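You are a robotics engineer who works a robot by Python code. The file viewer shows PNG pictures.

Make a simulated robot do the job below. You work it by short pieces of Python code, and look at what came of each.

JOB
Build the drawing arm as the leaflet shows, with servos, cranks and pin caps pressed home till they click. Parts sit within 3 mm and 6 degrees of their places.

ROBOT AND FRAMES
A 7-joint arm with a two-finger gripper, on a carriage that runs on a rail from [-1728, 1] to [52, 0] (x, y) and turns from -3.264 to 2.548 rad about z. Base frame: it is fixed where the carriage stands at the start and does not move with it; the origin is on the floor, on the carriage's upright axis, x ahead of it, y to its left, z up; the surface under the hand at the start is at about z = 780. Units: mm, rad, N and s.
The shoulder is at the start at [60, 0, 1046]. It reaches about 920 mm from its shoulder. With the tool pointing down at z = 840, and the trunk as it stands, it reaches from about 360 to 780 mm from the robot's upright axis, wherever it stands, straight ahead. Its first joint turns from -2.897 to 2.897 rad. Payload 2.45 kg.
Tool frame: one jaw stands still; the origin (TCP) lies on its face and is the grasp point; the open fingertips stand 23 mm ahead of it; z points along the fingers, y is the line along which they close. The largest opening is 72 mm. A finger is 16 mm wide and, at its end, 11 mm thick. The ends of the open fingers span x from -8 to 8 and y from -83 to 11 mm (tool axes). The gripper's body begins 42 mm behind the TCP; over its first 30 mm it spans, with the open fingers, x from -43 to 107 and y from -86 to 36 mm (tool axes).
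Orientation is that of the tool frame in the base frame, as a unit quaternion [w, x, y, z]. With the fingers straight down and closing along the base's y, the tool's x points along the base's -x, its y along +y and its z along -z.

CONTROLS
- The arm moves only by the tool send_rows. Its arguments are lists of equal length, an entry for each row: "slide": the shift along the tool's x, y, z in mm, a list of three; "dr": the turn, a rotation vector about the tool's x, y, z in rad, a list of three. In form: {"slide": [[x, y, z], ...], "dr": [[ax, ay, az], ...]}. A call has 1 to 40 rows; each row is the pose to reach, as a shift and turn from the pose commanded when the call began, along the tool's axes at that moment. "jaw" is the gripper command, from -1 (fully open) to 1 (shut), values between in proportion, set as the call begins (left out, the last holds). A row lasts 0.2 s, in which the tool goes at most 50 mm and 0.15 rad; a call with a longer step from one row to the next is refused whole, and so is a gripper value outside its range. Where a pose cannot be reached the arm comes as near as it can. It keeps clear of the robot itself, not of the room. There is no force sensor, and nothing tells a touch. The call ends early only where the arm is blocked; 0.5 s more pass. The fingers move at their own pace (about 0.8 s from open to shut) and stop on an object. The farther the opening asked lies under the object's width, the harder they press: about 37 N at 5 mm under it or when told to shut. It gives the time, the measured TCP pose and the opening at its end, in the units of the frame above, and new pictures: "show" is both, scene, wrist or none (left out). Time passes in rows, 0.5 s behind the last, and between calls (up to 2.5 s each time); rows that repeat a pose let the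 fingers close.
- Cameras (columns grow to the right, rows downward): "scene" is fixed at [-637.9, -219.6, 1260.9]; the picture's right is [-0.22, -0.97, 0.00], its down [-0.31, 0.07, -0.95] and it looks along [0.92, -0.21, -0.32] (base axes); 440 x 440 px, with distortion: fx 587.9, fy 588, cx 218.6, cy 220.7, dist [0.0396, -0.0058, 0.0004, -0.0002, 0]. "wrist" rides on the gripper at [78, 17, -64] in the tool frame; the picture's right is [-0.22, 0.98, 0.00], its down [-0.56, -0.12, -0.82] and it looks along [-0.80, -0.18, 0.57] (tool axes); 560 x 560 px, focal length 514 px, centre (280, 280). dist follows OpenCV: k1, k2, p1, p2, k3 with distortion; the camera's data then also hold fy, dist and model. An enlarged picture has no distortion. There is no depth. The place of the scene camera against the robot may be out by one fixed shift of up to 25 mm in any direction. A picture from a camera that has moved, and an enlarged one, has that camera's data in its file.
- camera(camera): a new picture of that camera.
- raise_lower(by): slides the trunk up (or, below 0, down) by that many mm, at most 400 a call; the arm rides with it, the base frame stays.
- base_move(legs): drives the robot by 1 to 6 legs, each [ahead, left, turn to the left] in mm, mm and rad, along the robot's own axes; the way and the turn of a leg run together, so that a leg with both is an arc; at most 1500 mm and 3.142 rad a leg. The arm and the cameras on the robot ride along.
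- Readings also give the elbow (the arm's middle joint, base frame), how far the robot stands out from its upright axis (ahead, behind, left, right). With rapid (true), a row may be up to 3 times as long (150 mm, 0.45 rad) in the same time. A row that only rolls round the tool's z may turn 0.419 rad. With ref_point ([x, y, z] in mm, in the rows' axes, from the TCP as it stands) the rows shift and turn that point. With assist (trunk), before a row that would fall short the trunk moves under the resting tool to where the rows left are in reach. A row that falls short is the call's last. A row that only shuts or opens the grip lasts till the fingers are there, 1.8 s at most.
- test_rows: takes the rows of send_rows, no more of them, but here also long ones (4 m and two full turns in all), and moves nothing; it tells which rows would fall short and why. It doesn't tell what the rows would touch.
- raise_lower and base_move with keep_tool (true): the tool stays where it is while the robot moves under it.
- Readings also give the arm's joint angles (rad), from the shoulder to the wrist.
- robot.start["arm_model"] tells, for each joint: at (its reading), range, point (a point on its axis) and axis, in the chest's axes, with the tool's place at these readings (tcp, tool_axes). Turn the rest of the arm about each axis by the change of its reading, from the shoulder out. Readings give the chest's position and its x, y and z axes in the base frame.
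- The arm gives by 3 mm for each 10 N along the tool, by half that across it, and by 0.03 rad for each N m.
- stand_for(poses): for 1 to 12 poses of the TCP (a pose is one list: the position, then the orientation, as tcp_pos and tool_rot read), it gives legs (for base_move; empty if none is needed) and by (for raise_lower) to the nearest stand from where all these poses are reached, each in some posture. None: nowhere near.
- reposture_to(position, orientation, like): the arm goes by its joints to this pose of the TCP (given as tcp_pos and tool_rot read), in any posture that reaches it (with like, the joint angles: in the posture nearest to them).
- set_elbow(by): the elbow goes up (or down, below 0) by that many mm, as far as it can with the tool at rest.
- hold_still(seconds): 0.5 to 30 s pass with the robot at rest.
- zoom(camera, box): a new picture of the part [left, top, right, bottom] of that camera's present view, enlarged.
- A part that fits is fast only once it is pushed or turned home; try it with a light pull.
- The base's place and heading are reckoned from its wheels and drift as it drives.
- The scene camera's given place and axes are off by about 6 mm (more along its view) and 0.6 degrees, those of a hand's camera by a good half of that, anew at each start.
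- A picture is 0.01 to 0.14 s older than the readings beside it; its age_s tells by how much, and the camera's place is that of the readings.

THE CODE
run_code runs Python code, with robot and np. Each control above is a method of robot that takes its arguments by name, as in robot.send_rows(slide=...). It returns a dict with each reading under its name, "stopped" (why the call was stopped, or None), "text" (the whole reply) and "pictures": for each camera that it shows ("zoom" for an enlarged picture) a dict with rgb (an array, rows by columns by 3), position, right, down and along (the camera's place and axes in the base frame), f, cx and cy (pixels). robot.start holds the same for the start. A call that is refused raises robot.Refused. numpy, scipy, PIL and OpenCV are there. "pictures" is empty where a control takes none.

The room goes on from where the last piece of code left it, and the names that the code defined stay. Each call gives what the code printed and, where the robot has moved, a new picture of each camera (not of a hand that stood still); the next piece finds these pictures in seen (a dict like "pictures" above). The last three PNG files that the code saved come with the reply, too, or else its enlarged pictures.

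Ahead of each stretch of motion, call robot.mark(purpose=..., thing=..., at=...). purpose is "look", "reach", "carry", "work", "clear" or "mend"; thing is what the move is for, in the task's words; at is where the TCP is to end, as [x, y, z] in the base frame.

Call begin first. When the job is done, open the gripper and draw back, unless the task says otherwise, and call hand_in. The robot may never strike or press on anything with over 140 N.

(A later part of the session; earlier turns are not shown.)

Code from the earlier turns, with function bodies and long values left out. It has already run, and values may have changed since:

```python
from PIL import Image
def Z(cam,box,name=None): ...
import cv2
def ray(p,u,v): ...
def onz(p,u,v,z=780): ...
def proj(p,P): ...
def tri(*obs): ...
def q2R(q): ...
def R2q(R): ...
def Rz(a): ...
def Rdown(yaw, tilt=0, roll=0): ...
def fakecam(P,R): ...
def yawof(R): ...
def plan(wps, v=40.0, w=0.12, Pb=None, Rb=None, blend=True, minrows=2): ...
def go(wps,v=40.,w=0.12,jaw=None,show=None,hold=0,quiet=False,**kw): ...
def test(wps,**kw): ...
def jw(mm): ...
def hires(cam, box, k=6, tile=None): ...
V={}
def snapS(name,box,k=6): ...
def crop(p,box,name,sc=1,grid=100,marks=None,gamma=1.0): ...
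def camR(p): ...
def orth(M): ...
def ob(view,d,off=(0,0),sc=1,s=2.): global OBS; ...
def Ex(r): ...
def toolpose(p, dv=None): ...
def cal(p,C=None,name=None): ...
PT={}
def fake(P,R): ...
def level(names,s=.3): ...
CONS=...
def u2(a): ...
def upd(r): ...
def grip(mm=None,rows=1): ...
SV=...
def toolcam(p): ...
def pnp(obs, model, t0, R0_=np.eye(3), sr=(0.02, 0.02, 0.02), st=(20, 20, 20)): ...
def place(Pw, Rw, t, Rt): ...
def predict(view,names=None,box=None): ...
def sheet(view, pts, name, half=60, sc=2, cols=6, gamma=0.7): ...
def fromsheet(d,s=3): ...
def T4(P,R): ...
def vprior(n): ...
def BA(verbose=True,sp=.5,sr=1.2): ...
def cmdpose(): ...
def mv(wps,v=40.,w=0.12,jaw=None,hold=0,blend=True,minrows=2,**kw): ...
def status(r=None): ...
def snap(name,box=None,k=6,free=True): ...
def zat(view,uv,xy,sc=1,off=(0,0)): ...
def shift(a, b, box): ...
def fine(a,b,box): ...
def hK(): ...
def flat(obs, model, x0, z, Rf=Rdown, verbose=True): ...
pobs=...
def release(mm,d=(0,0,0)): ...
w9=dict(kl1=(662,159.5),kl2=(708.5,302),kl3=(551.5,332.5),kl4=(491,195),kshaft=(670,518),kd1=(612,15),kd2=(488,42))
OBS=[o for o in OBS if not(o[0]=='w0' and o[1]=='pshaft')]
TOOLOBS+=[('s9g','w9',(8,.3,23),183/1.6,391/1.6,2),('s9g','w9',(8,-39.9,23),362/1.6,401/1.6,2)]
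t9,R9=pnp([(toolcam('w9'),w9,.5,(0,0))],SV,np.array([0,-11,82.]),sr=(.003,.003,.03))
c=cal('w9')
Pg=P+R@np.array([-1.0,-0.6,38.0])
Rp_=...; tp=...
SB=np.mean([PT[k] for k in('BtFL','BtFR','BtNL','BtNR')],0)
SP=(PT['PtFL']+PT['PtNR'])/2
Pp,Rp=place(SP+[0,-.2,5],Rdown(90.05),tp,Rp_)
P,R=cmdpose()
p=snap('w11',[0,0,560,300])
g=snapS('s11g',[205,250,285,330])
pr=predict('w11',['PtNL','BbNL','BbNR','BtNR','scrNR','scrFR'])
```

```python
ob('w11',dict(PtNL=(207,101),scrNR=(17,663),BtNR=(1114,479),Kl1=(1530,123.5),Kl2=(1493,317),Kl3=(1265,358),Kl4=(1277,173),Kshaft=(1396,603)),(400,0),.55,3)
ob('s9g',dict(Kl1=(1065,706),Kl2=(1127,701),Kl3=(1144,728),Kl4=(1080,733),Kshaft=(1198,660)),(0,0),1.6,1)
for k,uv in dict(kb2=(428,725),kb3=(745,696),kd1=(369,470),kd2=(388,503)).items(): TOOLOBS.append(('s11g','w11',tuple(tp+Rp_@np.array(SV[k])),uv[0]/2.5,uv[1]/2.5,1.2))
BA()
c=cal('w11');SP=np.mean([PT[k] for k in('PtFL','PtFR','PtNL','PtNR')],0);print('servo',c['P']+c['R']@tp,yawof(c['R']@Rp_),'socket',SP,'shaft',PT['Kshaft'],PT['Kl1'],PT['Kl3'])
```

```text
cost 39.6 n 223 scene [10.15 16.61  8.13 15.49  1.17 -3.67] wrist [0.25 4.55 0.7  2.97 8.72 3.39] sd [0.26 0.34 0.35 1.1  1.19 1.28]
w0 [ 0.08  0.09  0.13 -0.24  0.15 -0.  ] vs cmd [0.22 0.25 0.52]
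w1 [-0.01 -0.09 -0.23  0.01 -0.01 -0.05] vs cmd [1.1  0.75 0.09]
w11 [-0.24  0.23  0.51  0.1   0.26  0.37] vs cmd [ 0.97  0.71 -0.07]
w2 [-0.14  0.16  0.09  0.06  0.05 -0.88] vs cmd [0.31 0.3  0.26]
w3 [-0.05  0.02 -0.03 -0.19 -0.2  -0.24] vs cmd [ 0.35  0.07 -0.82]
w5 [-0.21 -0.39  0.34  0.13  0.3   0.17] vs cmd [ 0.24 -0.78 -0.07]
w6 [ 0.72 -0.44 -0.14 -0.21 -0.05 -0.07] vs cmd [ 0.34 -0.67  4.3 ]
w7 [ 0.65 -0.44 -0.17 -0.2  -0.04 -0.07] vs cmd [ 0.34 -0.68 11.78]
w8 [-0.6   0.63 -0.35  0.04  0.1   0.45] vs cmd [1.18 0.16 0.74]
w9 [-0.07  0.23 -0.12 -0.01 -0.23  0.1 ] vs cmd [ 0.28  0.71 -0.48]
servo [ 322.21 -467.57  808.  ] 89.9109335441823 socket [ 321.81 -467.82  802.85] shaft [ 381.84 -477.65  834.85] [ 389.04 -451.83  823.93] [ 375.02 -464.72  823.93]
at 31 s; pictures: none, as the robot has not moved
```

```python
P,R=cmdpose();XY=np.array([330.7,-467.9,0])
robot.mark(purpose='work',thing='purple servo',at=[330.7,-467.9,833.5])
mv([(XY+[0,0,848],R),(XY+[0,0,826],R)],v=6,hold=1)
g=snapS('s12a',[205,250,278,323]);snap('w12a',[100,0,280,90],free=False)
mv([(XY+[0,0,834.9],R)],v=5,hold=1)
g=snapS('s12b',[205,250,278,323]);snap('w12b',[100,0,280,90],free=False)
print(fine('s12a','s12b',[130,225,200,285]),fine('w12a','w12b',[820,130,960,230]))
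crop(g,[0,0,480,540],'b.png',sc=2.5,gamma=.7);crop(V['w12b'],[0,0,1080,540],'a.png')
```

```text
8 rows t 32.7 cmd [ 330.7 -467.9  826. ] meas [ 331.56 -466.77  833.85] err [0.86 1.13 7.85] roterr [-1.4  1.9 -0.7] yaw 89.72 w 18.8 q [1.14, 0.9, 0.15, 1.7, -0.39, 0.64, 0.55] 
5 rows t 33.8 cmd [ 330.7 -467.9  834.9] meas [ 331.55 -466.77  833.88] err [ 0.85  1.13 -1.02] roterr [-1.3  1.  -0.6] yaw 89.73 w 18.8 q [1.15, 0.9, 0.15, 1.71, -0.38, 0.64, 0.55] 
[0.03 0.01 1.  ] [0.68 0.56 0.99]
b.png offset (0, 0) scale 2.5
a.png offset (0, 0) scale 1
at 34 s; pictures: scene, wrist, b.png, a.png
```

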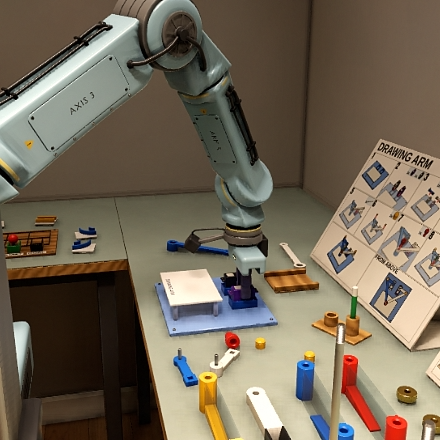

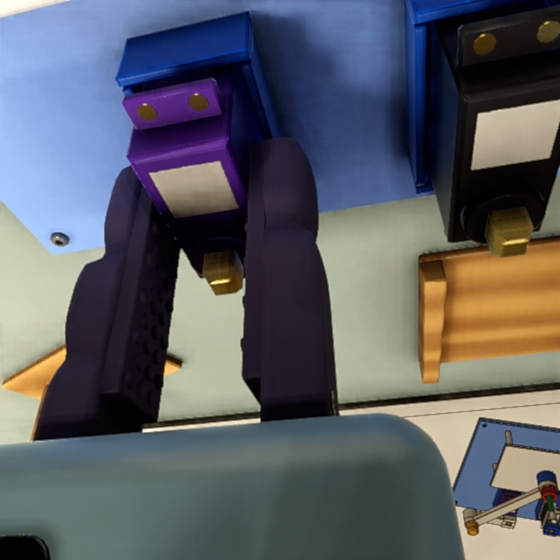

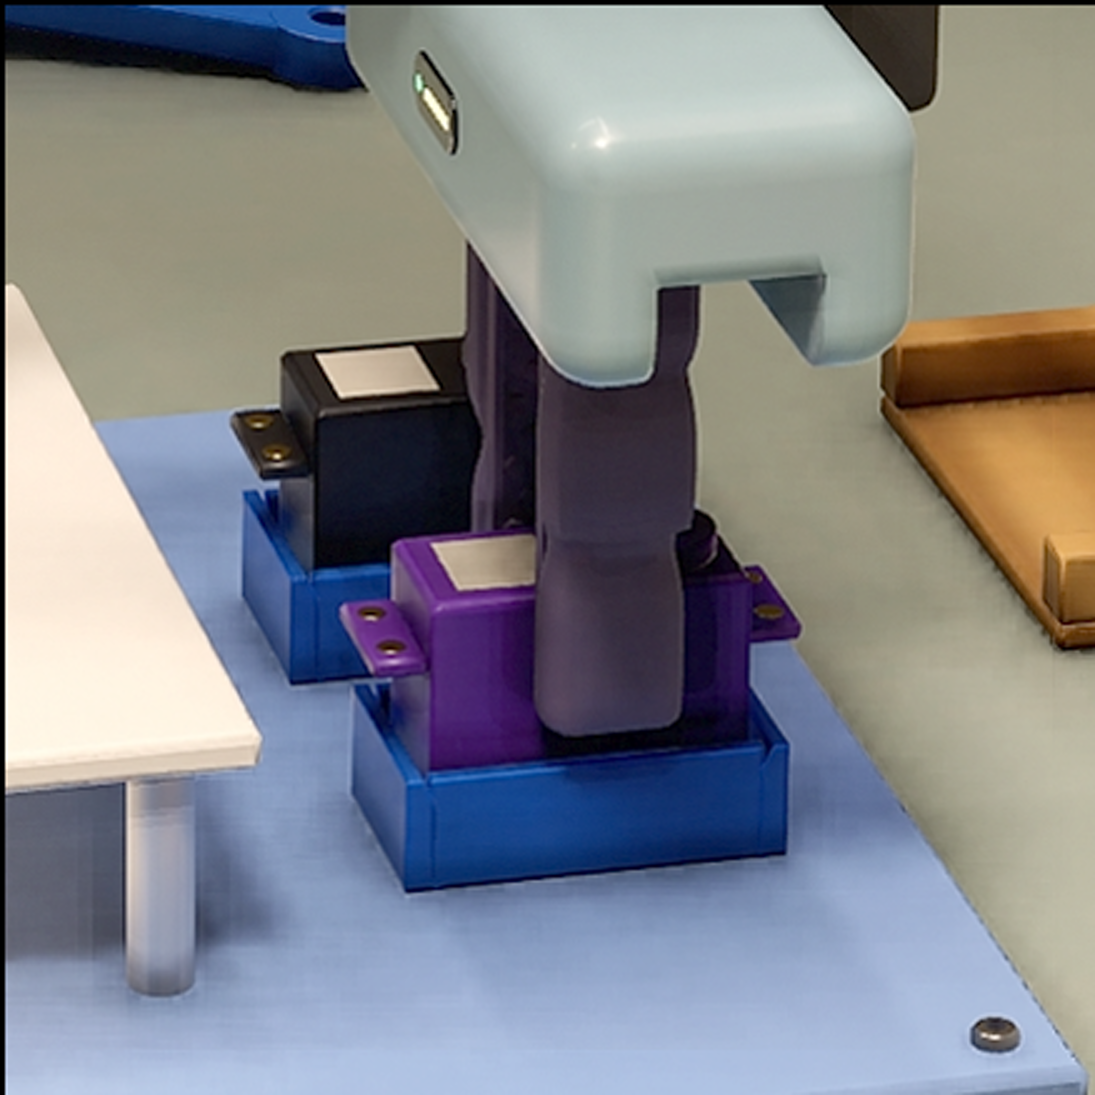

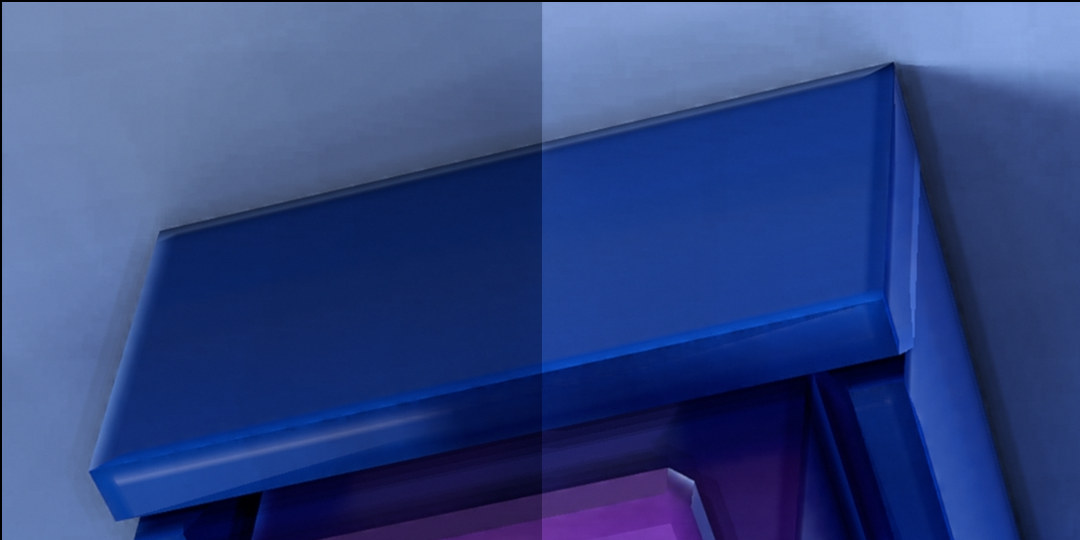

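```python
cS=cal('s1');ZT=780.2
def S(u,v,z,off=(290,1180),sc=3): return onz(cS,off[0]+u/sc,off[1]+v/sc,z)
# blue crank: hub bottom corners and top corners
b1=S(326,1075,ZT+.5);b2=S(535,1034,ZT+.5);print(b1,b2,np.linalg.norm(b1-b2))
print('top',zat('s1',(324,990),b1,3,(290,1180)),zat('s1',(535,955),b2,3,(290,1180)))
for zt in (788.2,):
    bh=[S(*uv,zt) for uv in[(324,990),(535,955),(471,838),(261,878)]];print('blue hub',np.array(bh),np.mean(bh,0))
    bq=[S(*uv,zt) for uv in[(368,950),(456,934),(428,880),(340,896)]];print('blue hole',np.array(bq),np.mean(bq,0))
    wh=[S(*uv,zt) for uv in[(1012,482),(1104,388),(1283,432),(1193,530)]];print('white hub',np.array(wh),np.mean(wh,0))
    wq=[S(*uv,zt) for uv in[(1091,469),(1128,429),(1206,448),(1168,489)]];print('white hole',np.array(wq),np.mean(wq,0))
    bp=S(209,575,zt);print('blue pin base',bp,'top',zat('s1',(206,397),bp,3,(290,1180)),np.linalg.norm(bp-np.mean(bq,0)))
wp_=S(863,682,796.2);print('white pin base',wp_,zat('s1',(862,495),wp_,3,(290,1180)),np.linalg.norm((wp_-np.mean(wq,0))[:2]))
print('bush face',S(1167,277,791))
print('yellow post',tri((cS,528,600+880),(cal('w0'),320+359/3.5,180+59/3.5)),'white post',tri((cS,814,600+971),(cal('w0'),320+101/3.5,180+9/3.5)))
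print('blue post',tri((cS,1112,600+806),(cal('w0'),254,99)),'red post',tri((cS,1372,600+773),(cal('w0'),172,116)),'rod',tri((cS,1325,600+568),(cal('w0'),321,166)))
print('caps',onz(cS,841,600+657,793),onz(cS,1136,600+737,793))
Image.fromarray(cv2.resize(V['s1']['rgb'][1100:,200:1900],None,fx=.9,fy=.9)).save('a.png')
```

```text
[  97.7 -323.3  780.7] [  99.71 -340.73  780.7 ] 17.550891964131825
top [  97.71 -323.24  788.55] [  99.7  -340.78  788.03]
blue hub [[  98.24 -323.33  788.2 ]
 [  99.45 -340.73  788.2 ]
 [ 117.26 -338.85  788.2 ]
 [ 115.19 -321.09  788.2 ]] [ 107.54 -331.    788.2 ]
blue hole [[ 103.07 -327.76  788.2 ]
 [ 103.78 -335.09  788.2 ]
 [ 111.96 -334.3   788.2 ]
 [ 111.21 -326.91  788.2 ]] [ 107.5  -331.01  788.2 ]
white hub [[ 162.01 -395.11  788.2 ]
 [ 175.73 -406.75  788.2 ]
 [ 165.03 -420.28  788.2 ]
 [ 150.91 -408.51  788.2 ]] [ 163.42 -407.66  788.2 ]
white hole [[ 162.63 -402.34  788.2 ]
 [ 168.47 -407.12  788.2 ]
 [ 163.88 -413.01  788.2 ]
 [ 157.94 -408.07  788.2 ]] [ 163.23 -407.63  788.2 ]
blue pin base [ 162.06 -324.49  788.2 ] top [ 162.06 -324.51  805.41] 54.9458701796233
white pin base [ 120.73 -372.52  796.2 ] [ 120.75 -372.4   813.73] 55.12914905180749
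bush face [ 188.64 -415.73  791.  ]
yellow post (array([  41.34, -343.35,  829.25]), [0.15, 0.15]) white post (array([  40.34, -410.41,  796.19]), [0.6, 0.6])
blue post (array([-169.91, -423.18,  956.52]), [28.0, 28.0]) red post (array([-187.87, -457.91,  975.34]), [26.5, 26.5]) rod (array([-191.41, -416.15, 1018.82]), [0.07, 0.07])
caps [ 183.74 -459.6   793.  ] [ 127.35 -522.29  793.  ]
at 34 s; pictures: a.png
```

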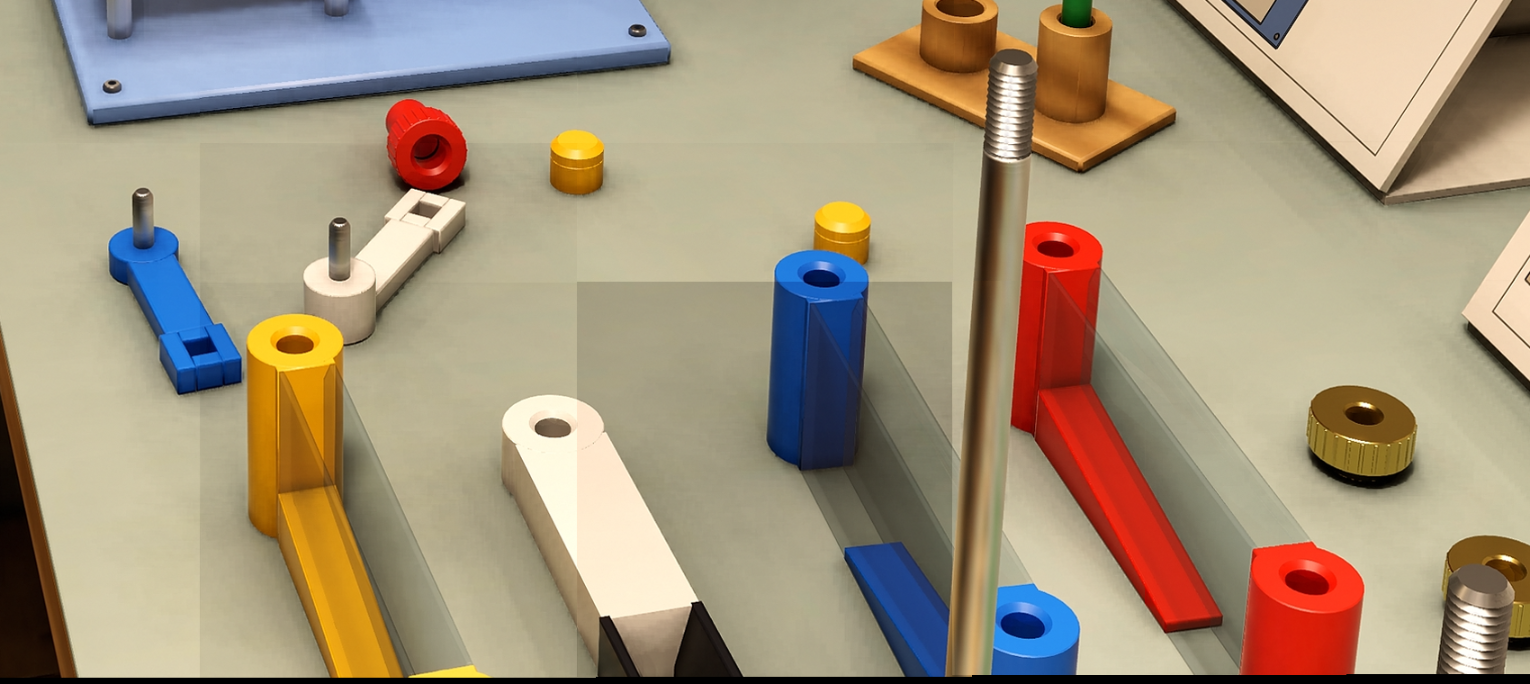

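```python
Rb=Rdown(6.8);Pb=np.array([107.5,-331.0,804.3])+10.3*Rb[:,1];print(Pb)
P,R=cmdpose()
wp=[(P+[2,0,6],R),(P+[-3,2,42],R),([215,-402,895],Rdown(48)),(Pb+[10,-5,56],Rb),(Pb+[0,0,26],Rb)]
test(wp+[(Pb,Rb)],Pb=P,Rb=R)
test([(np.array([163,-408,804.]),Rdown(-40))],Pb=P,Rb=R)
```

```text
[ 108.72 -341.23  804.3 ]
17 every row is in reach
21 every row is in reach
at 34 s; pictures: scene, wrist
```

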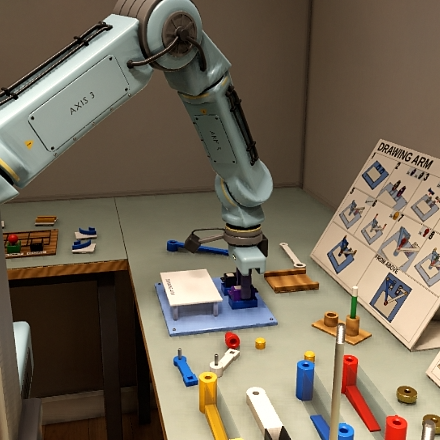

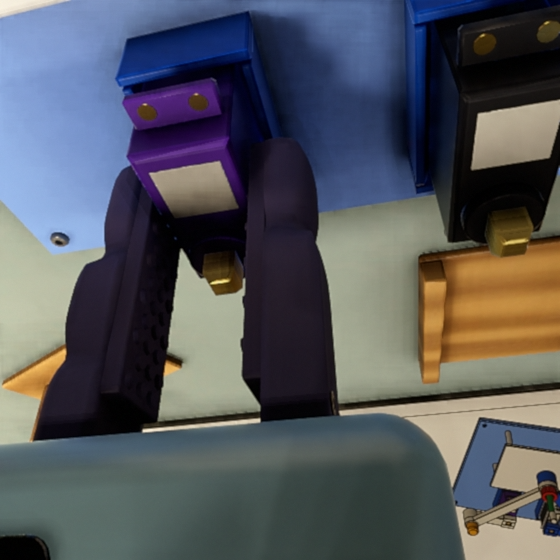

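```python
robot.mark(purpose='clear',thing='purple servo',at=(P+[0,0,40]).tolist())
release(32,(0.8,0,-1.2))
robot.mark(purpose='reach',thing='blue crank',at=Pb.tolist())
mv(wp,v=35)
p=snap('w13');g=snapS('s13g',[150,255,280,400])
crop(p,[0,0,3360,2640],'a.png',sc=.5,gamma=.8);crop(g,[0,0,960,900],'b.png',sc=1.6,gamma=.8)
```

```text
t 34.5 cmd [ 331.5 -467.9  833.7] meas [ 332.1  -468.18  833.72] err [ 0.6  -0.28  0.02] roterr [-2.2  0.8 -1.8] yaw 89.66 w 31.6 q [1.14, 0.9, 0.15, 1.7, -0.38, 0.64, 0.55] 
16 rows t 38.1 cmd [ 108.72 -341.23  830.3 ] meas [ 108.88 -341.14  830.5 ] err [0.16 0.09 0.2 ] roterr [-2.  -2.6 -2.4] yaw 6.67 w 31.6 q [1.41, 0.7, -0.02, 2.4, 0.3, 0.06, 1.26] 
a.png offset (0, 0) scale 0.5
b.png offset (0, 0) scale 1.6
at 38 s; pictures: scene, wrist, a.png, b.png
```

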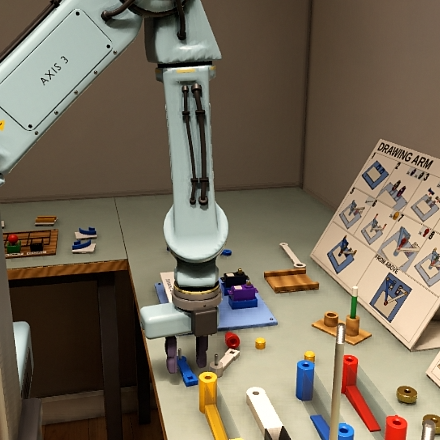

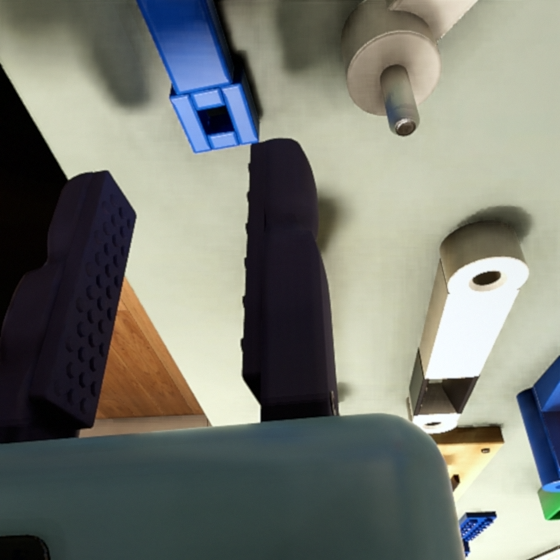

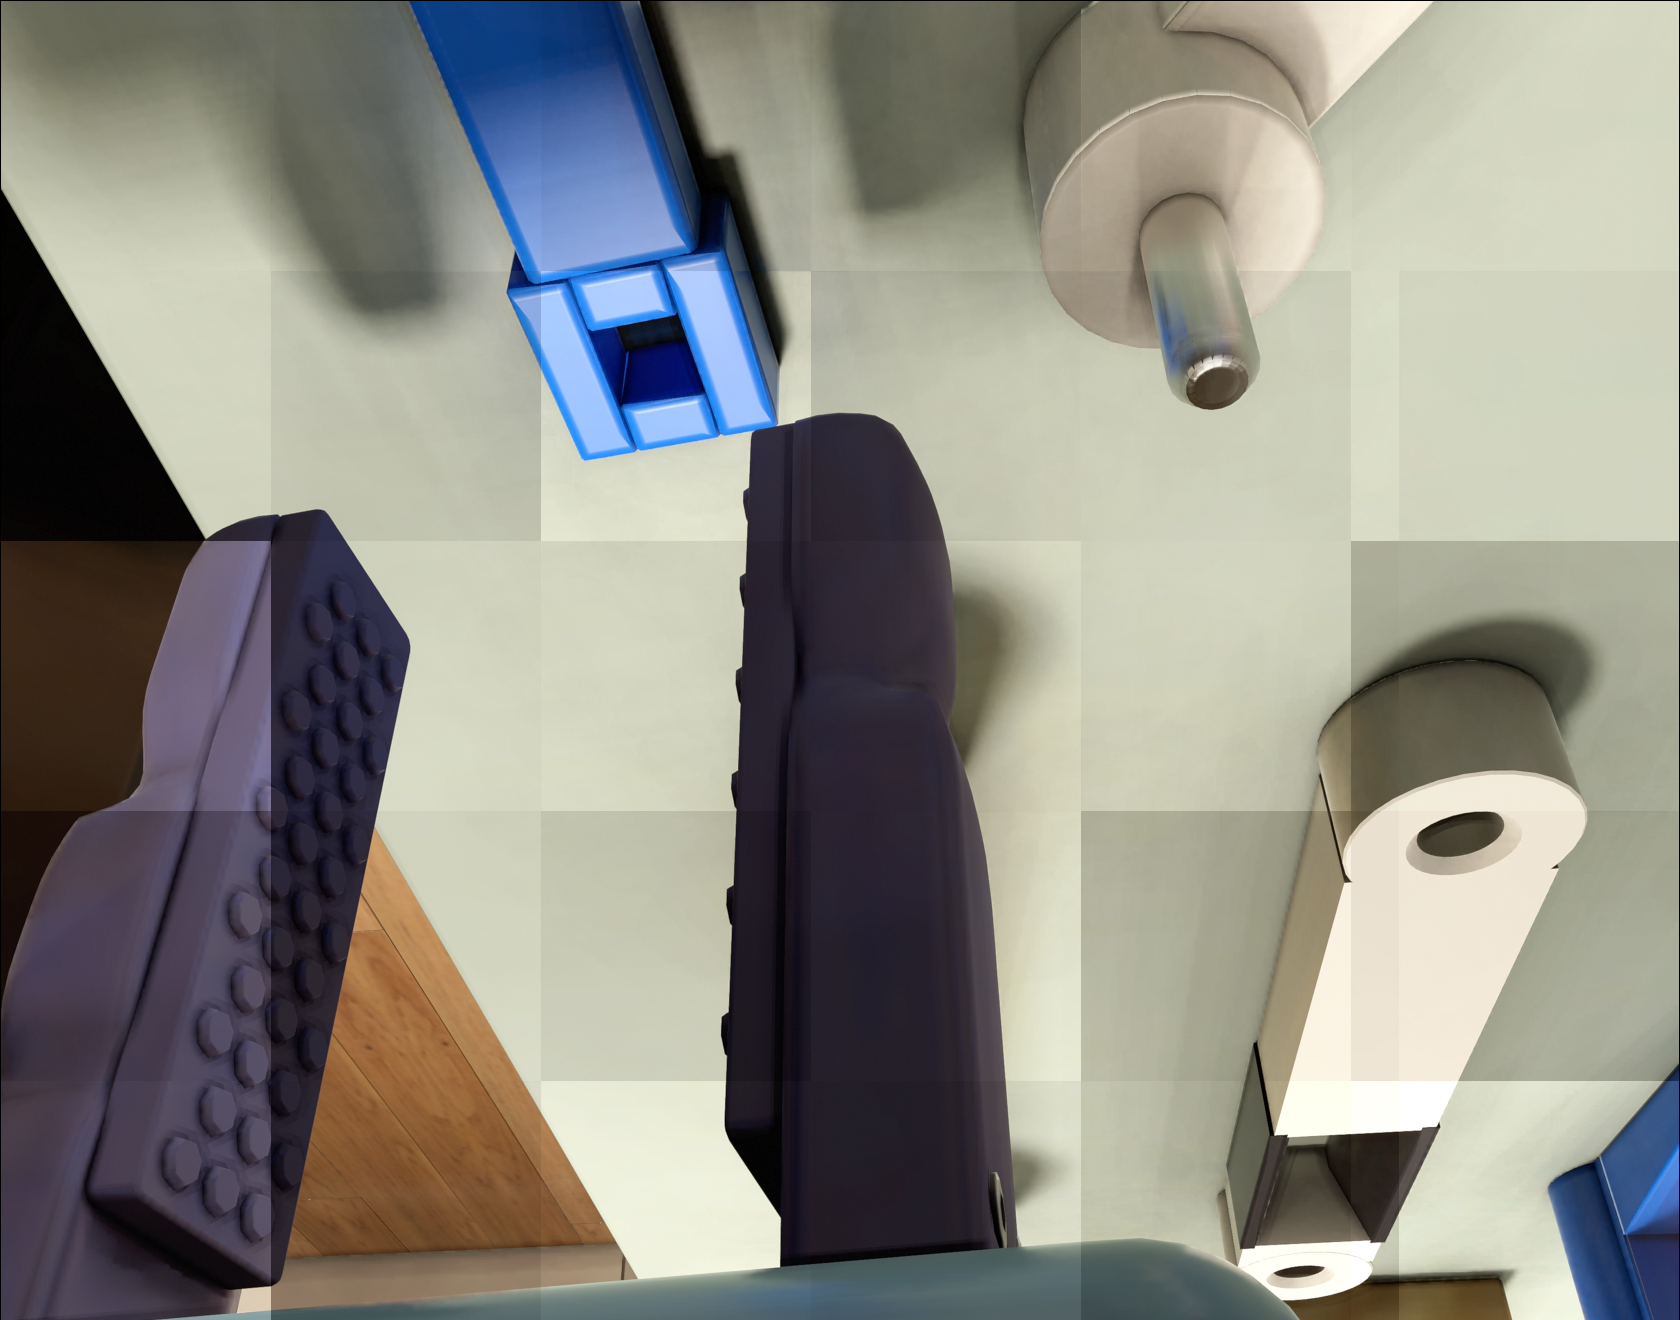

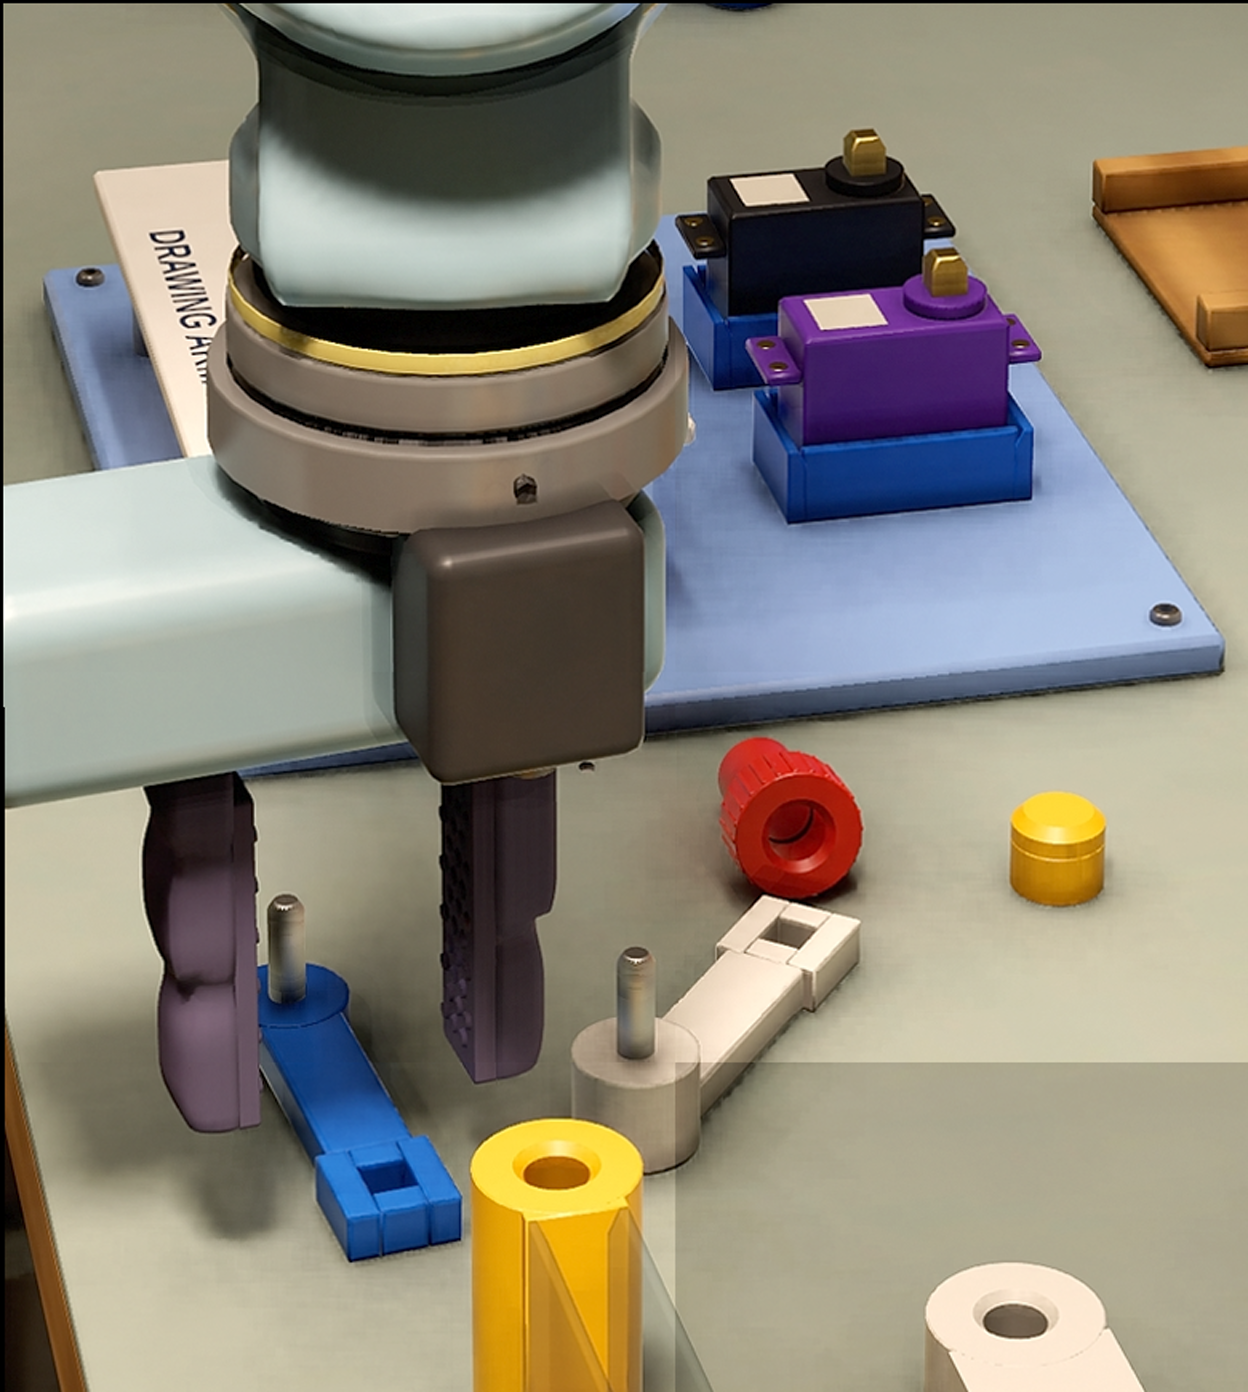

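```python
ob('s1',dict(bh1=(261,878),bh2=(471,838),bh3=(535,955),bh4=(324,990),wpin=(862,495),bpin=(206,397)),(290,1180),3,1.)
ob('s1',dict(wpost=(814,970)),(0,600),1,1.5)
ob('w13',dict(bh1=(508,290),bh2=(724,249),bh3=(777,427),bh4=(584,461),wpin=(1217,385),wpost=(1464,843)),(0,0),.5,6)
TOOLOBS+=[('s13g','w13',(-8,.3,23),474/1.6,1082/1.6,2),('s13g','w13',(8,.3,23),443/1.6,1034/1.6,2.5),('s13g','w13',(-8,-31.9,23),260/1.6,1124/1.6,2),
  ('w13','w13',(8,-31.9,23),324/.5,508/.5,14),('w13','w13',(-8,-31.9,23),412/.5,642/.5,14)]
ob('s13g',dict(Pshaft=(944,253),Kshaft=(863,133)),(0,0),1.6,1)
BA()
c=cal('w13');H=np.array([PT['bh%d'%i] for i in(1,2,3,4)]);print(H,PT['wpin'],PT['bpin']);Ht=(H-c['P'])@c['R'];print(Ht,Ht.mean(0))
print('shafts',PT['Kshaft'],onz(cal('s13g'),944/1.6,253/1.6,PT['Kshaft'][2]))
```

```text
cost 43.9 n 242 scene [10.69 16.57  8.04 15.44  1.22 -3.58] wrist [0.25 4.57 0.7  2.95 8.74 3.43] sd [0.24 0.27 0.3  1.09 1.14 1.21]
w0 [ 0.15  0.13  0.17 -0.34  0.06  0.03] vs cmd [0.3  0.29 0.56]
w1 [ 0.01 -0.07 -0.25 -0.04  0.   -0.03] vs cmd [1.13 0.77 0.07]
w11 [-0.2   0.28  0.56  0.18  0.27  0.32] vs cmd [ 1.    0.75 -0.02]
w13 [-0.24 -0.12 -0.27 -0.03 -0.04  0.01] vs cmd [ 0.37  0.14 -0.13]
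w2 [-0.08  0.16  0.1   0.07  0.06 -0.88] vs cmd [0.36 0.3  0.26]
w3 [-0.04  0.04 -0.01 -0.19 -0.2  -0.23] vs cmd [ 0.35  0.08 -0.81]
w5 [-0.19 -0.36  0.38  0.15  0.36  0.19] vs cmd [ 0.26 -0.76 -0.02]
w6 [ 0.72 -0.43 -0.12 -0.2  -0.05 -0.06] vs cmd [ 0.34 -0.66  4.32]
w7 [ 0.66 -0.41 -0.11 -0.2  -0.02 -0.06] vs cmd [ 0.36 -0.65 11.84]
w8 [-0.61  0.64 -0.33  0.05  0.1   0.45] vs cmd [1.18 0.17 0.77]
w9 [-0.05  0.15 -0.07  0.01 -0.23  0.09] vs cmd [ 0.3   0.63 -0.44]
[[ 116.23 -321.32  787.72]
 [ 118.17 -338.99  787.83]
 [ 100.51 -340.87  787.72]
 [  98.8  -323.42  788.05]] [ 121.87 -372.54  813.18] [ 161.62 -324.45  805.81]
[[  9.84 -19.03  42.43]
 [  9.7   -1.25  42.36]
 [ -8.06  -1.45  42.42]
 [ -7.71 -18.97  42.06]] [  0.94 -10.17  42.32]
shafts [ 381.9  -477.59  834.87] [ 320.97 -477.15  834.87]
at 38 s; pictures: none, as the robot has not moved
```

```python
P,R=cmdpose()
Pg=P+R@np.array([0.9,0.0,25.8])
robot.mark(purpose='reach',thing='blue crank',at=Pg.tolist())
mv([(Pg,R)],v=12)
grip()
p=snap('w14',[90,0,280,270],free=False);g=snapS('s14g',[150,330,223,403])
crop(p,[0,0,1140,1920],'a.png',sc=.9,gamma=.8);crop(g,[0,0,480,540],'b.png',sc=2.5,gamma=.7)
```

```text
4 rows t 39.2 cmd [ 109.61 -341.12  804.5 ] meas [ 111.2  -340.58  804.76] err [1.59 0.54 0.26] roterr [-0.9 -3.6  1. ] yaw 6.86 w 31.6 q [1.44, 0.77, 0.01, 2.38, 0.33, -0.02, 1.28] 
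t 40.0 cmd [ 109.61 -341.12  804.5 ] meas [ 111.21 -340.5   804.95] err [1.6  0.62 0.45] roterr [-1.2 -4.   1.1] yaw 6.87 w 17.0 q [1.44, 0.77, 0.01, 2.38, 0.33, -0.02, 1.28] 
a.png offset (0, 0) scale 0.9
b.png offset (0, 0) scale 2.5
at 40 s; pictures: scene, wrist, a.png, b.png
```

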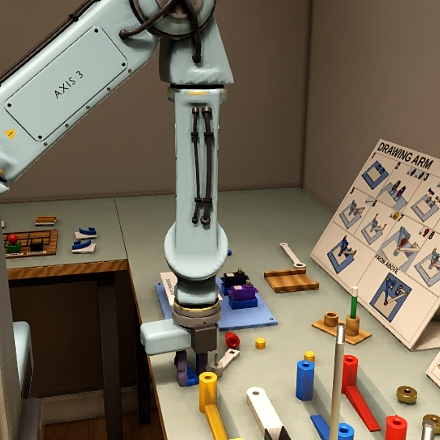

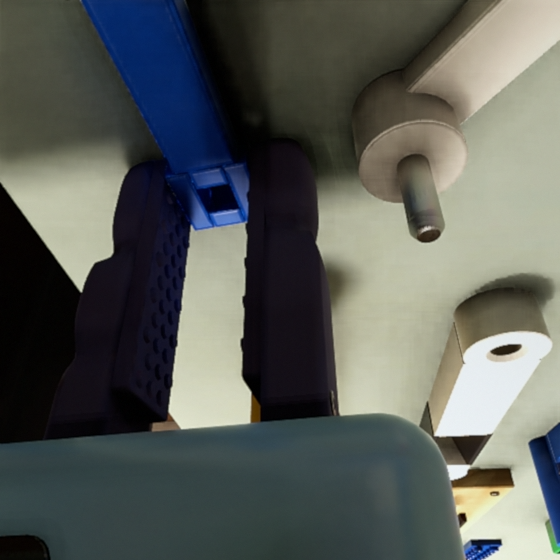

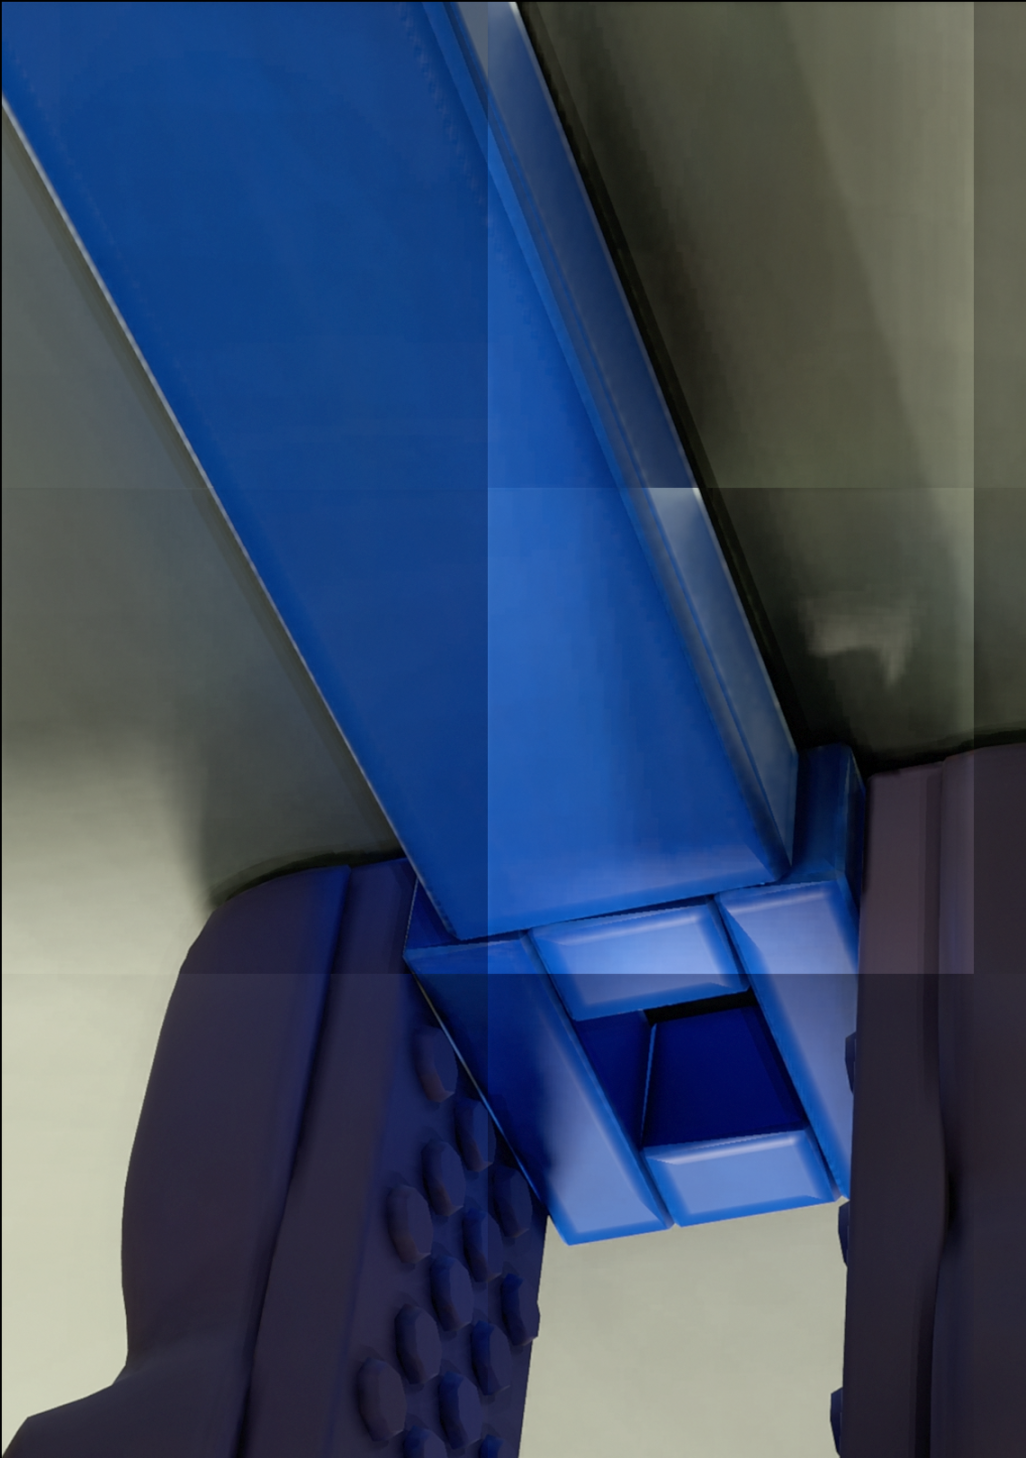

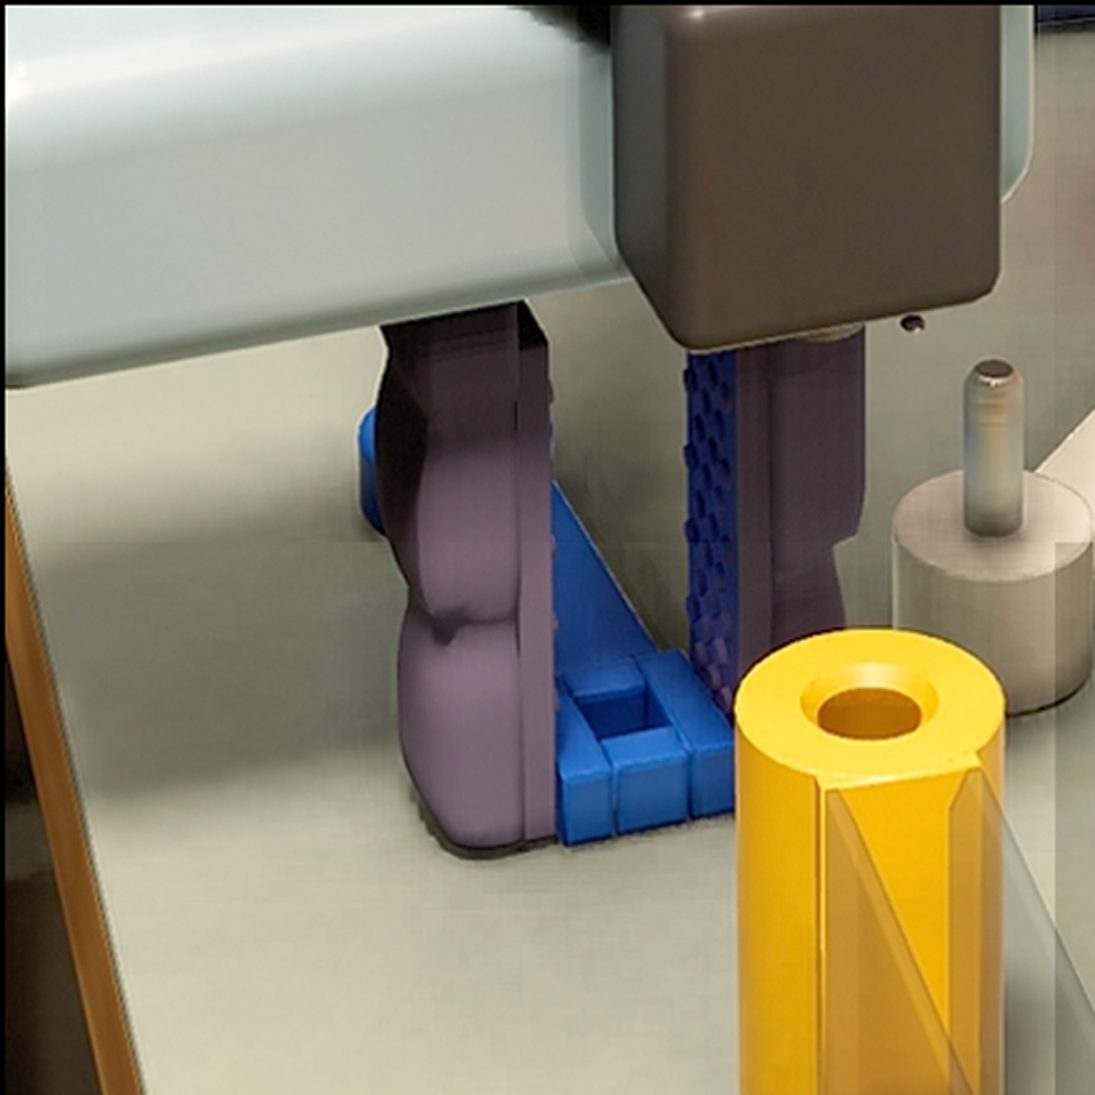

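```python
c13=cal('w13');hc=H.mean(0);Rc=c13['R']
ax=(H[0]+H[1]-H[2]-H[3]);ay=(H[1]+H[2]-H[0]-H[3]);yb=(np.degrees(np.arctan2(ax[1],ax[0]))+np.degrees(np.arctan2(ay[1],ay[0]))+90)/2;print('hub yaw',yb,np.degrees(np.arctan2(*(PT['bpin']-hc)[1::-1])))
Rc=Rdown(6.8)
f13=dict(h1=(508,290),h2=(724,249),h3=(777,427),h4=(584,461),q1=(588,331),q2=(679,315),q3=(706,394),q4=(622,405),e1=(636,451),e2=(718,436))
CK={k:Rc.T@(onz(c13,u*2,v*2,hc[2])-hc) for k,(u,v) in f13.items()};print(CK)
f14=dict(h1=(403,958),h2=(843,882),h4=(568,1245),q1=(574,1021),q2=(750,988),q3=(806,1129),q4=(642,1149),e1=(673,1226),e2=(840,1198))
tb,Rb_=pnp([(toolcam('w14'),f14,.9,(0,0))],CK,np.array([0,-8.5,16.4]),sr=(.004,.004,.02),st=(5,1,.3))
# bar's long edges give the yaw
c=toolcam('w14');e=[onz(c,u/.9,v/.9,tb[2]) for u,v in[(2,97),(403,860)]];print(e,np.degrees(np.arctan2(*(e[0]-e[1])[1::-1])))
```

```text
hub yaw 6.196282984107391 7.1801688240608215
{'h1': array([ 8.97, -8.72,  0.  ]), 'h2': array([8.74, 8.95, 0.  ]), 'h3': array([-8.92,  8.7 ,  0.  ]), 'h4': array([-8.82, -8.86,  0.  ]), 'q1': array([ 3.95, -3.86,  0.  ]), 'q2': array([3.79, 3.79, 0.  ]), 'q3': array([-4.2 ,  3.71,  0.  ]), 'q4': array([-3.73, -3.59,  0.  ]), 'e1': array([-8.76, -4.02,  0.  ]), 'e2': array([-8.75,  3.46,  0.  ])}
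t [-0.49 -8.4  16.49] rot deg [-0.03  0.13 -1.33] res [ 2. -3. -1. -6.  1.  0. -5.  3.  3.  6.  5. -1. -0.  0. -1.  1. -4.  1.]
[array([ 42.4 , -15.6 ,  16.49]), array([ 12.82, -15.52,  16.49])] -0.15393938779542202
at 40 s; pictures: none, as the robot has not moved
```

```python
Rb_=Rz(-.4);KS=PT['Kshaft'].copy()
Pp,Rp=place([KS[0],KS[1],838+7.6],Rdown(0),tb,Rb_);print(Pp,yawof(Rp))
robot.mark(purpose='carry',thing='blue crank',at=Pp.tolist())
P,R=cmdpose()
mv([(P+[4,-2,40],R),([200,-392,885],Rdown(5)),([350,-472,888],Rp),(Pp+[-2,1,12],Rp),(Pp,Rp)],v=35)
p=snap('w15');g=snapS('s15g',[205,235,278,308])
crop(p,[0,0,3360,2640],'a.png',sc=.5,gamma=.7);crop(g,[0,0,480,540],'b.png',sc=3,gamma=.7)
```

```text
[ 382.33 -485.99  862.09] -0.4
13 rows t 43.1 cmd [ 382.33 -485.99  862.09] meas [ 383.03 -486.76  862.22] err [ 0.7  -0.77  0.12] roterr [ 1.9 -1.5  1.5] yaw -0.31 w 17.0 q [0.82, 0.93, -0.27, 1.52, 0.11, 0.86, 1.69] 
a.png offset (0, 0) scale 0.5
b.png offset (0, 0) scale 3
at 43 s; pictures: scene, wrist, a.png, b.png
```

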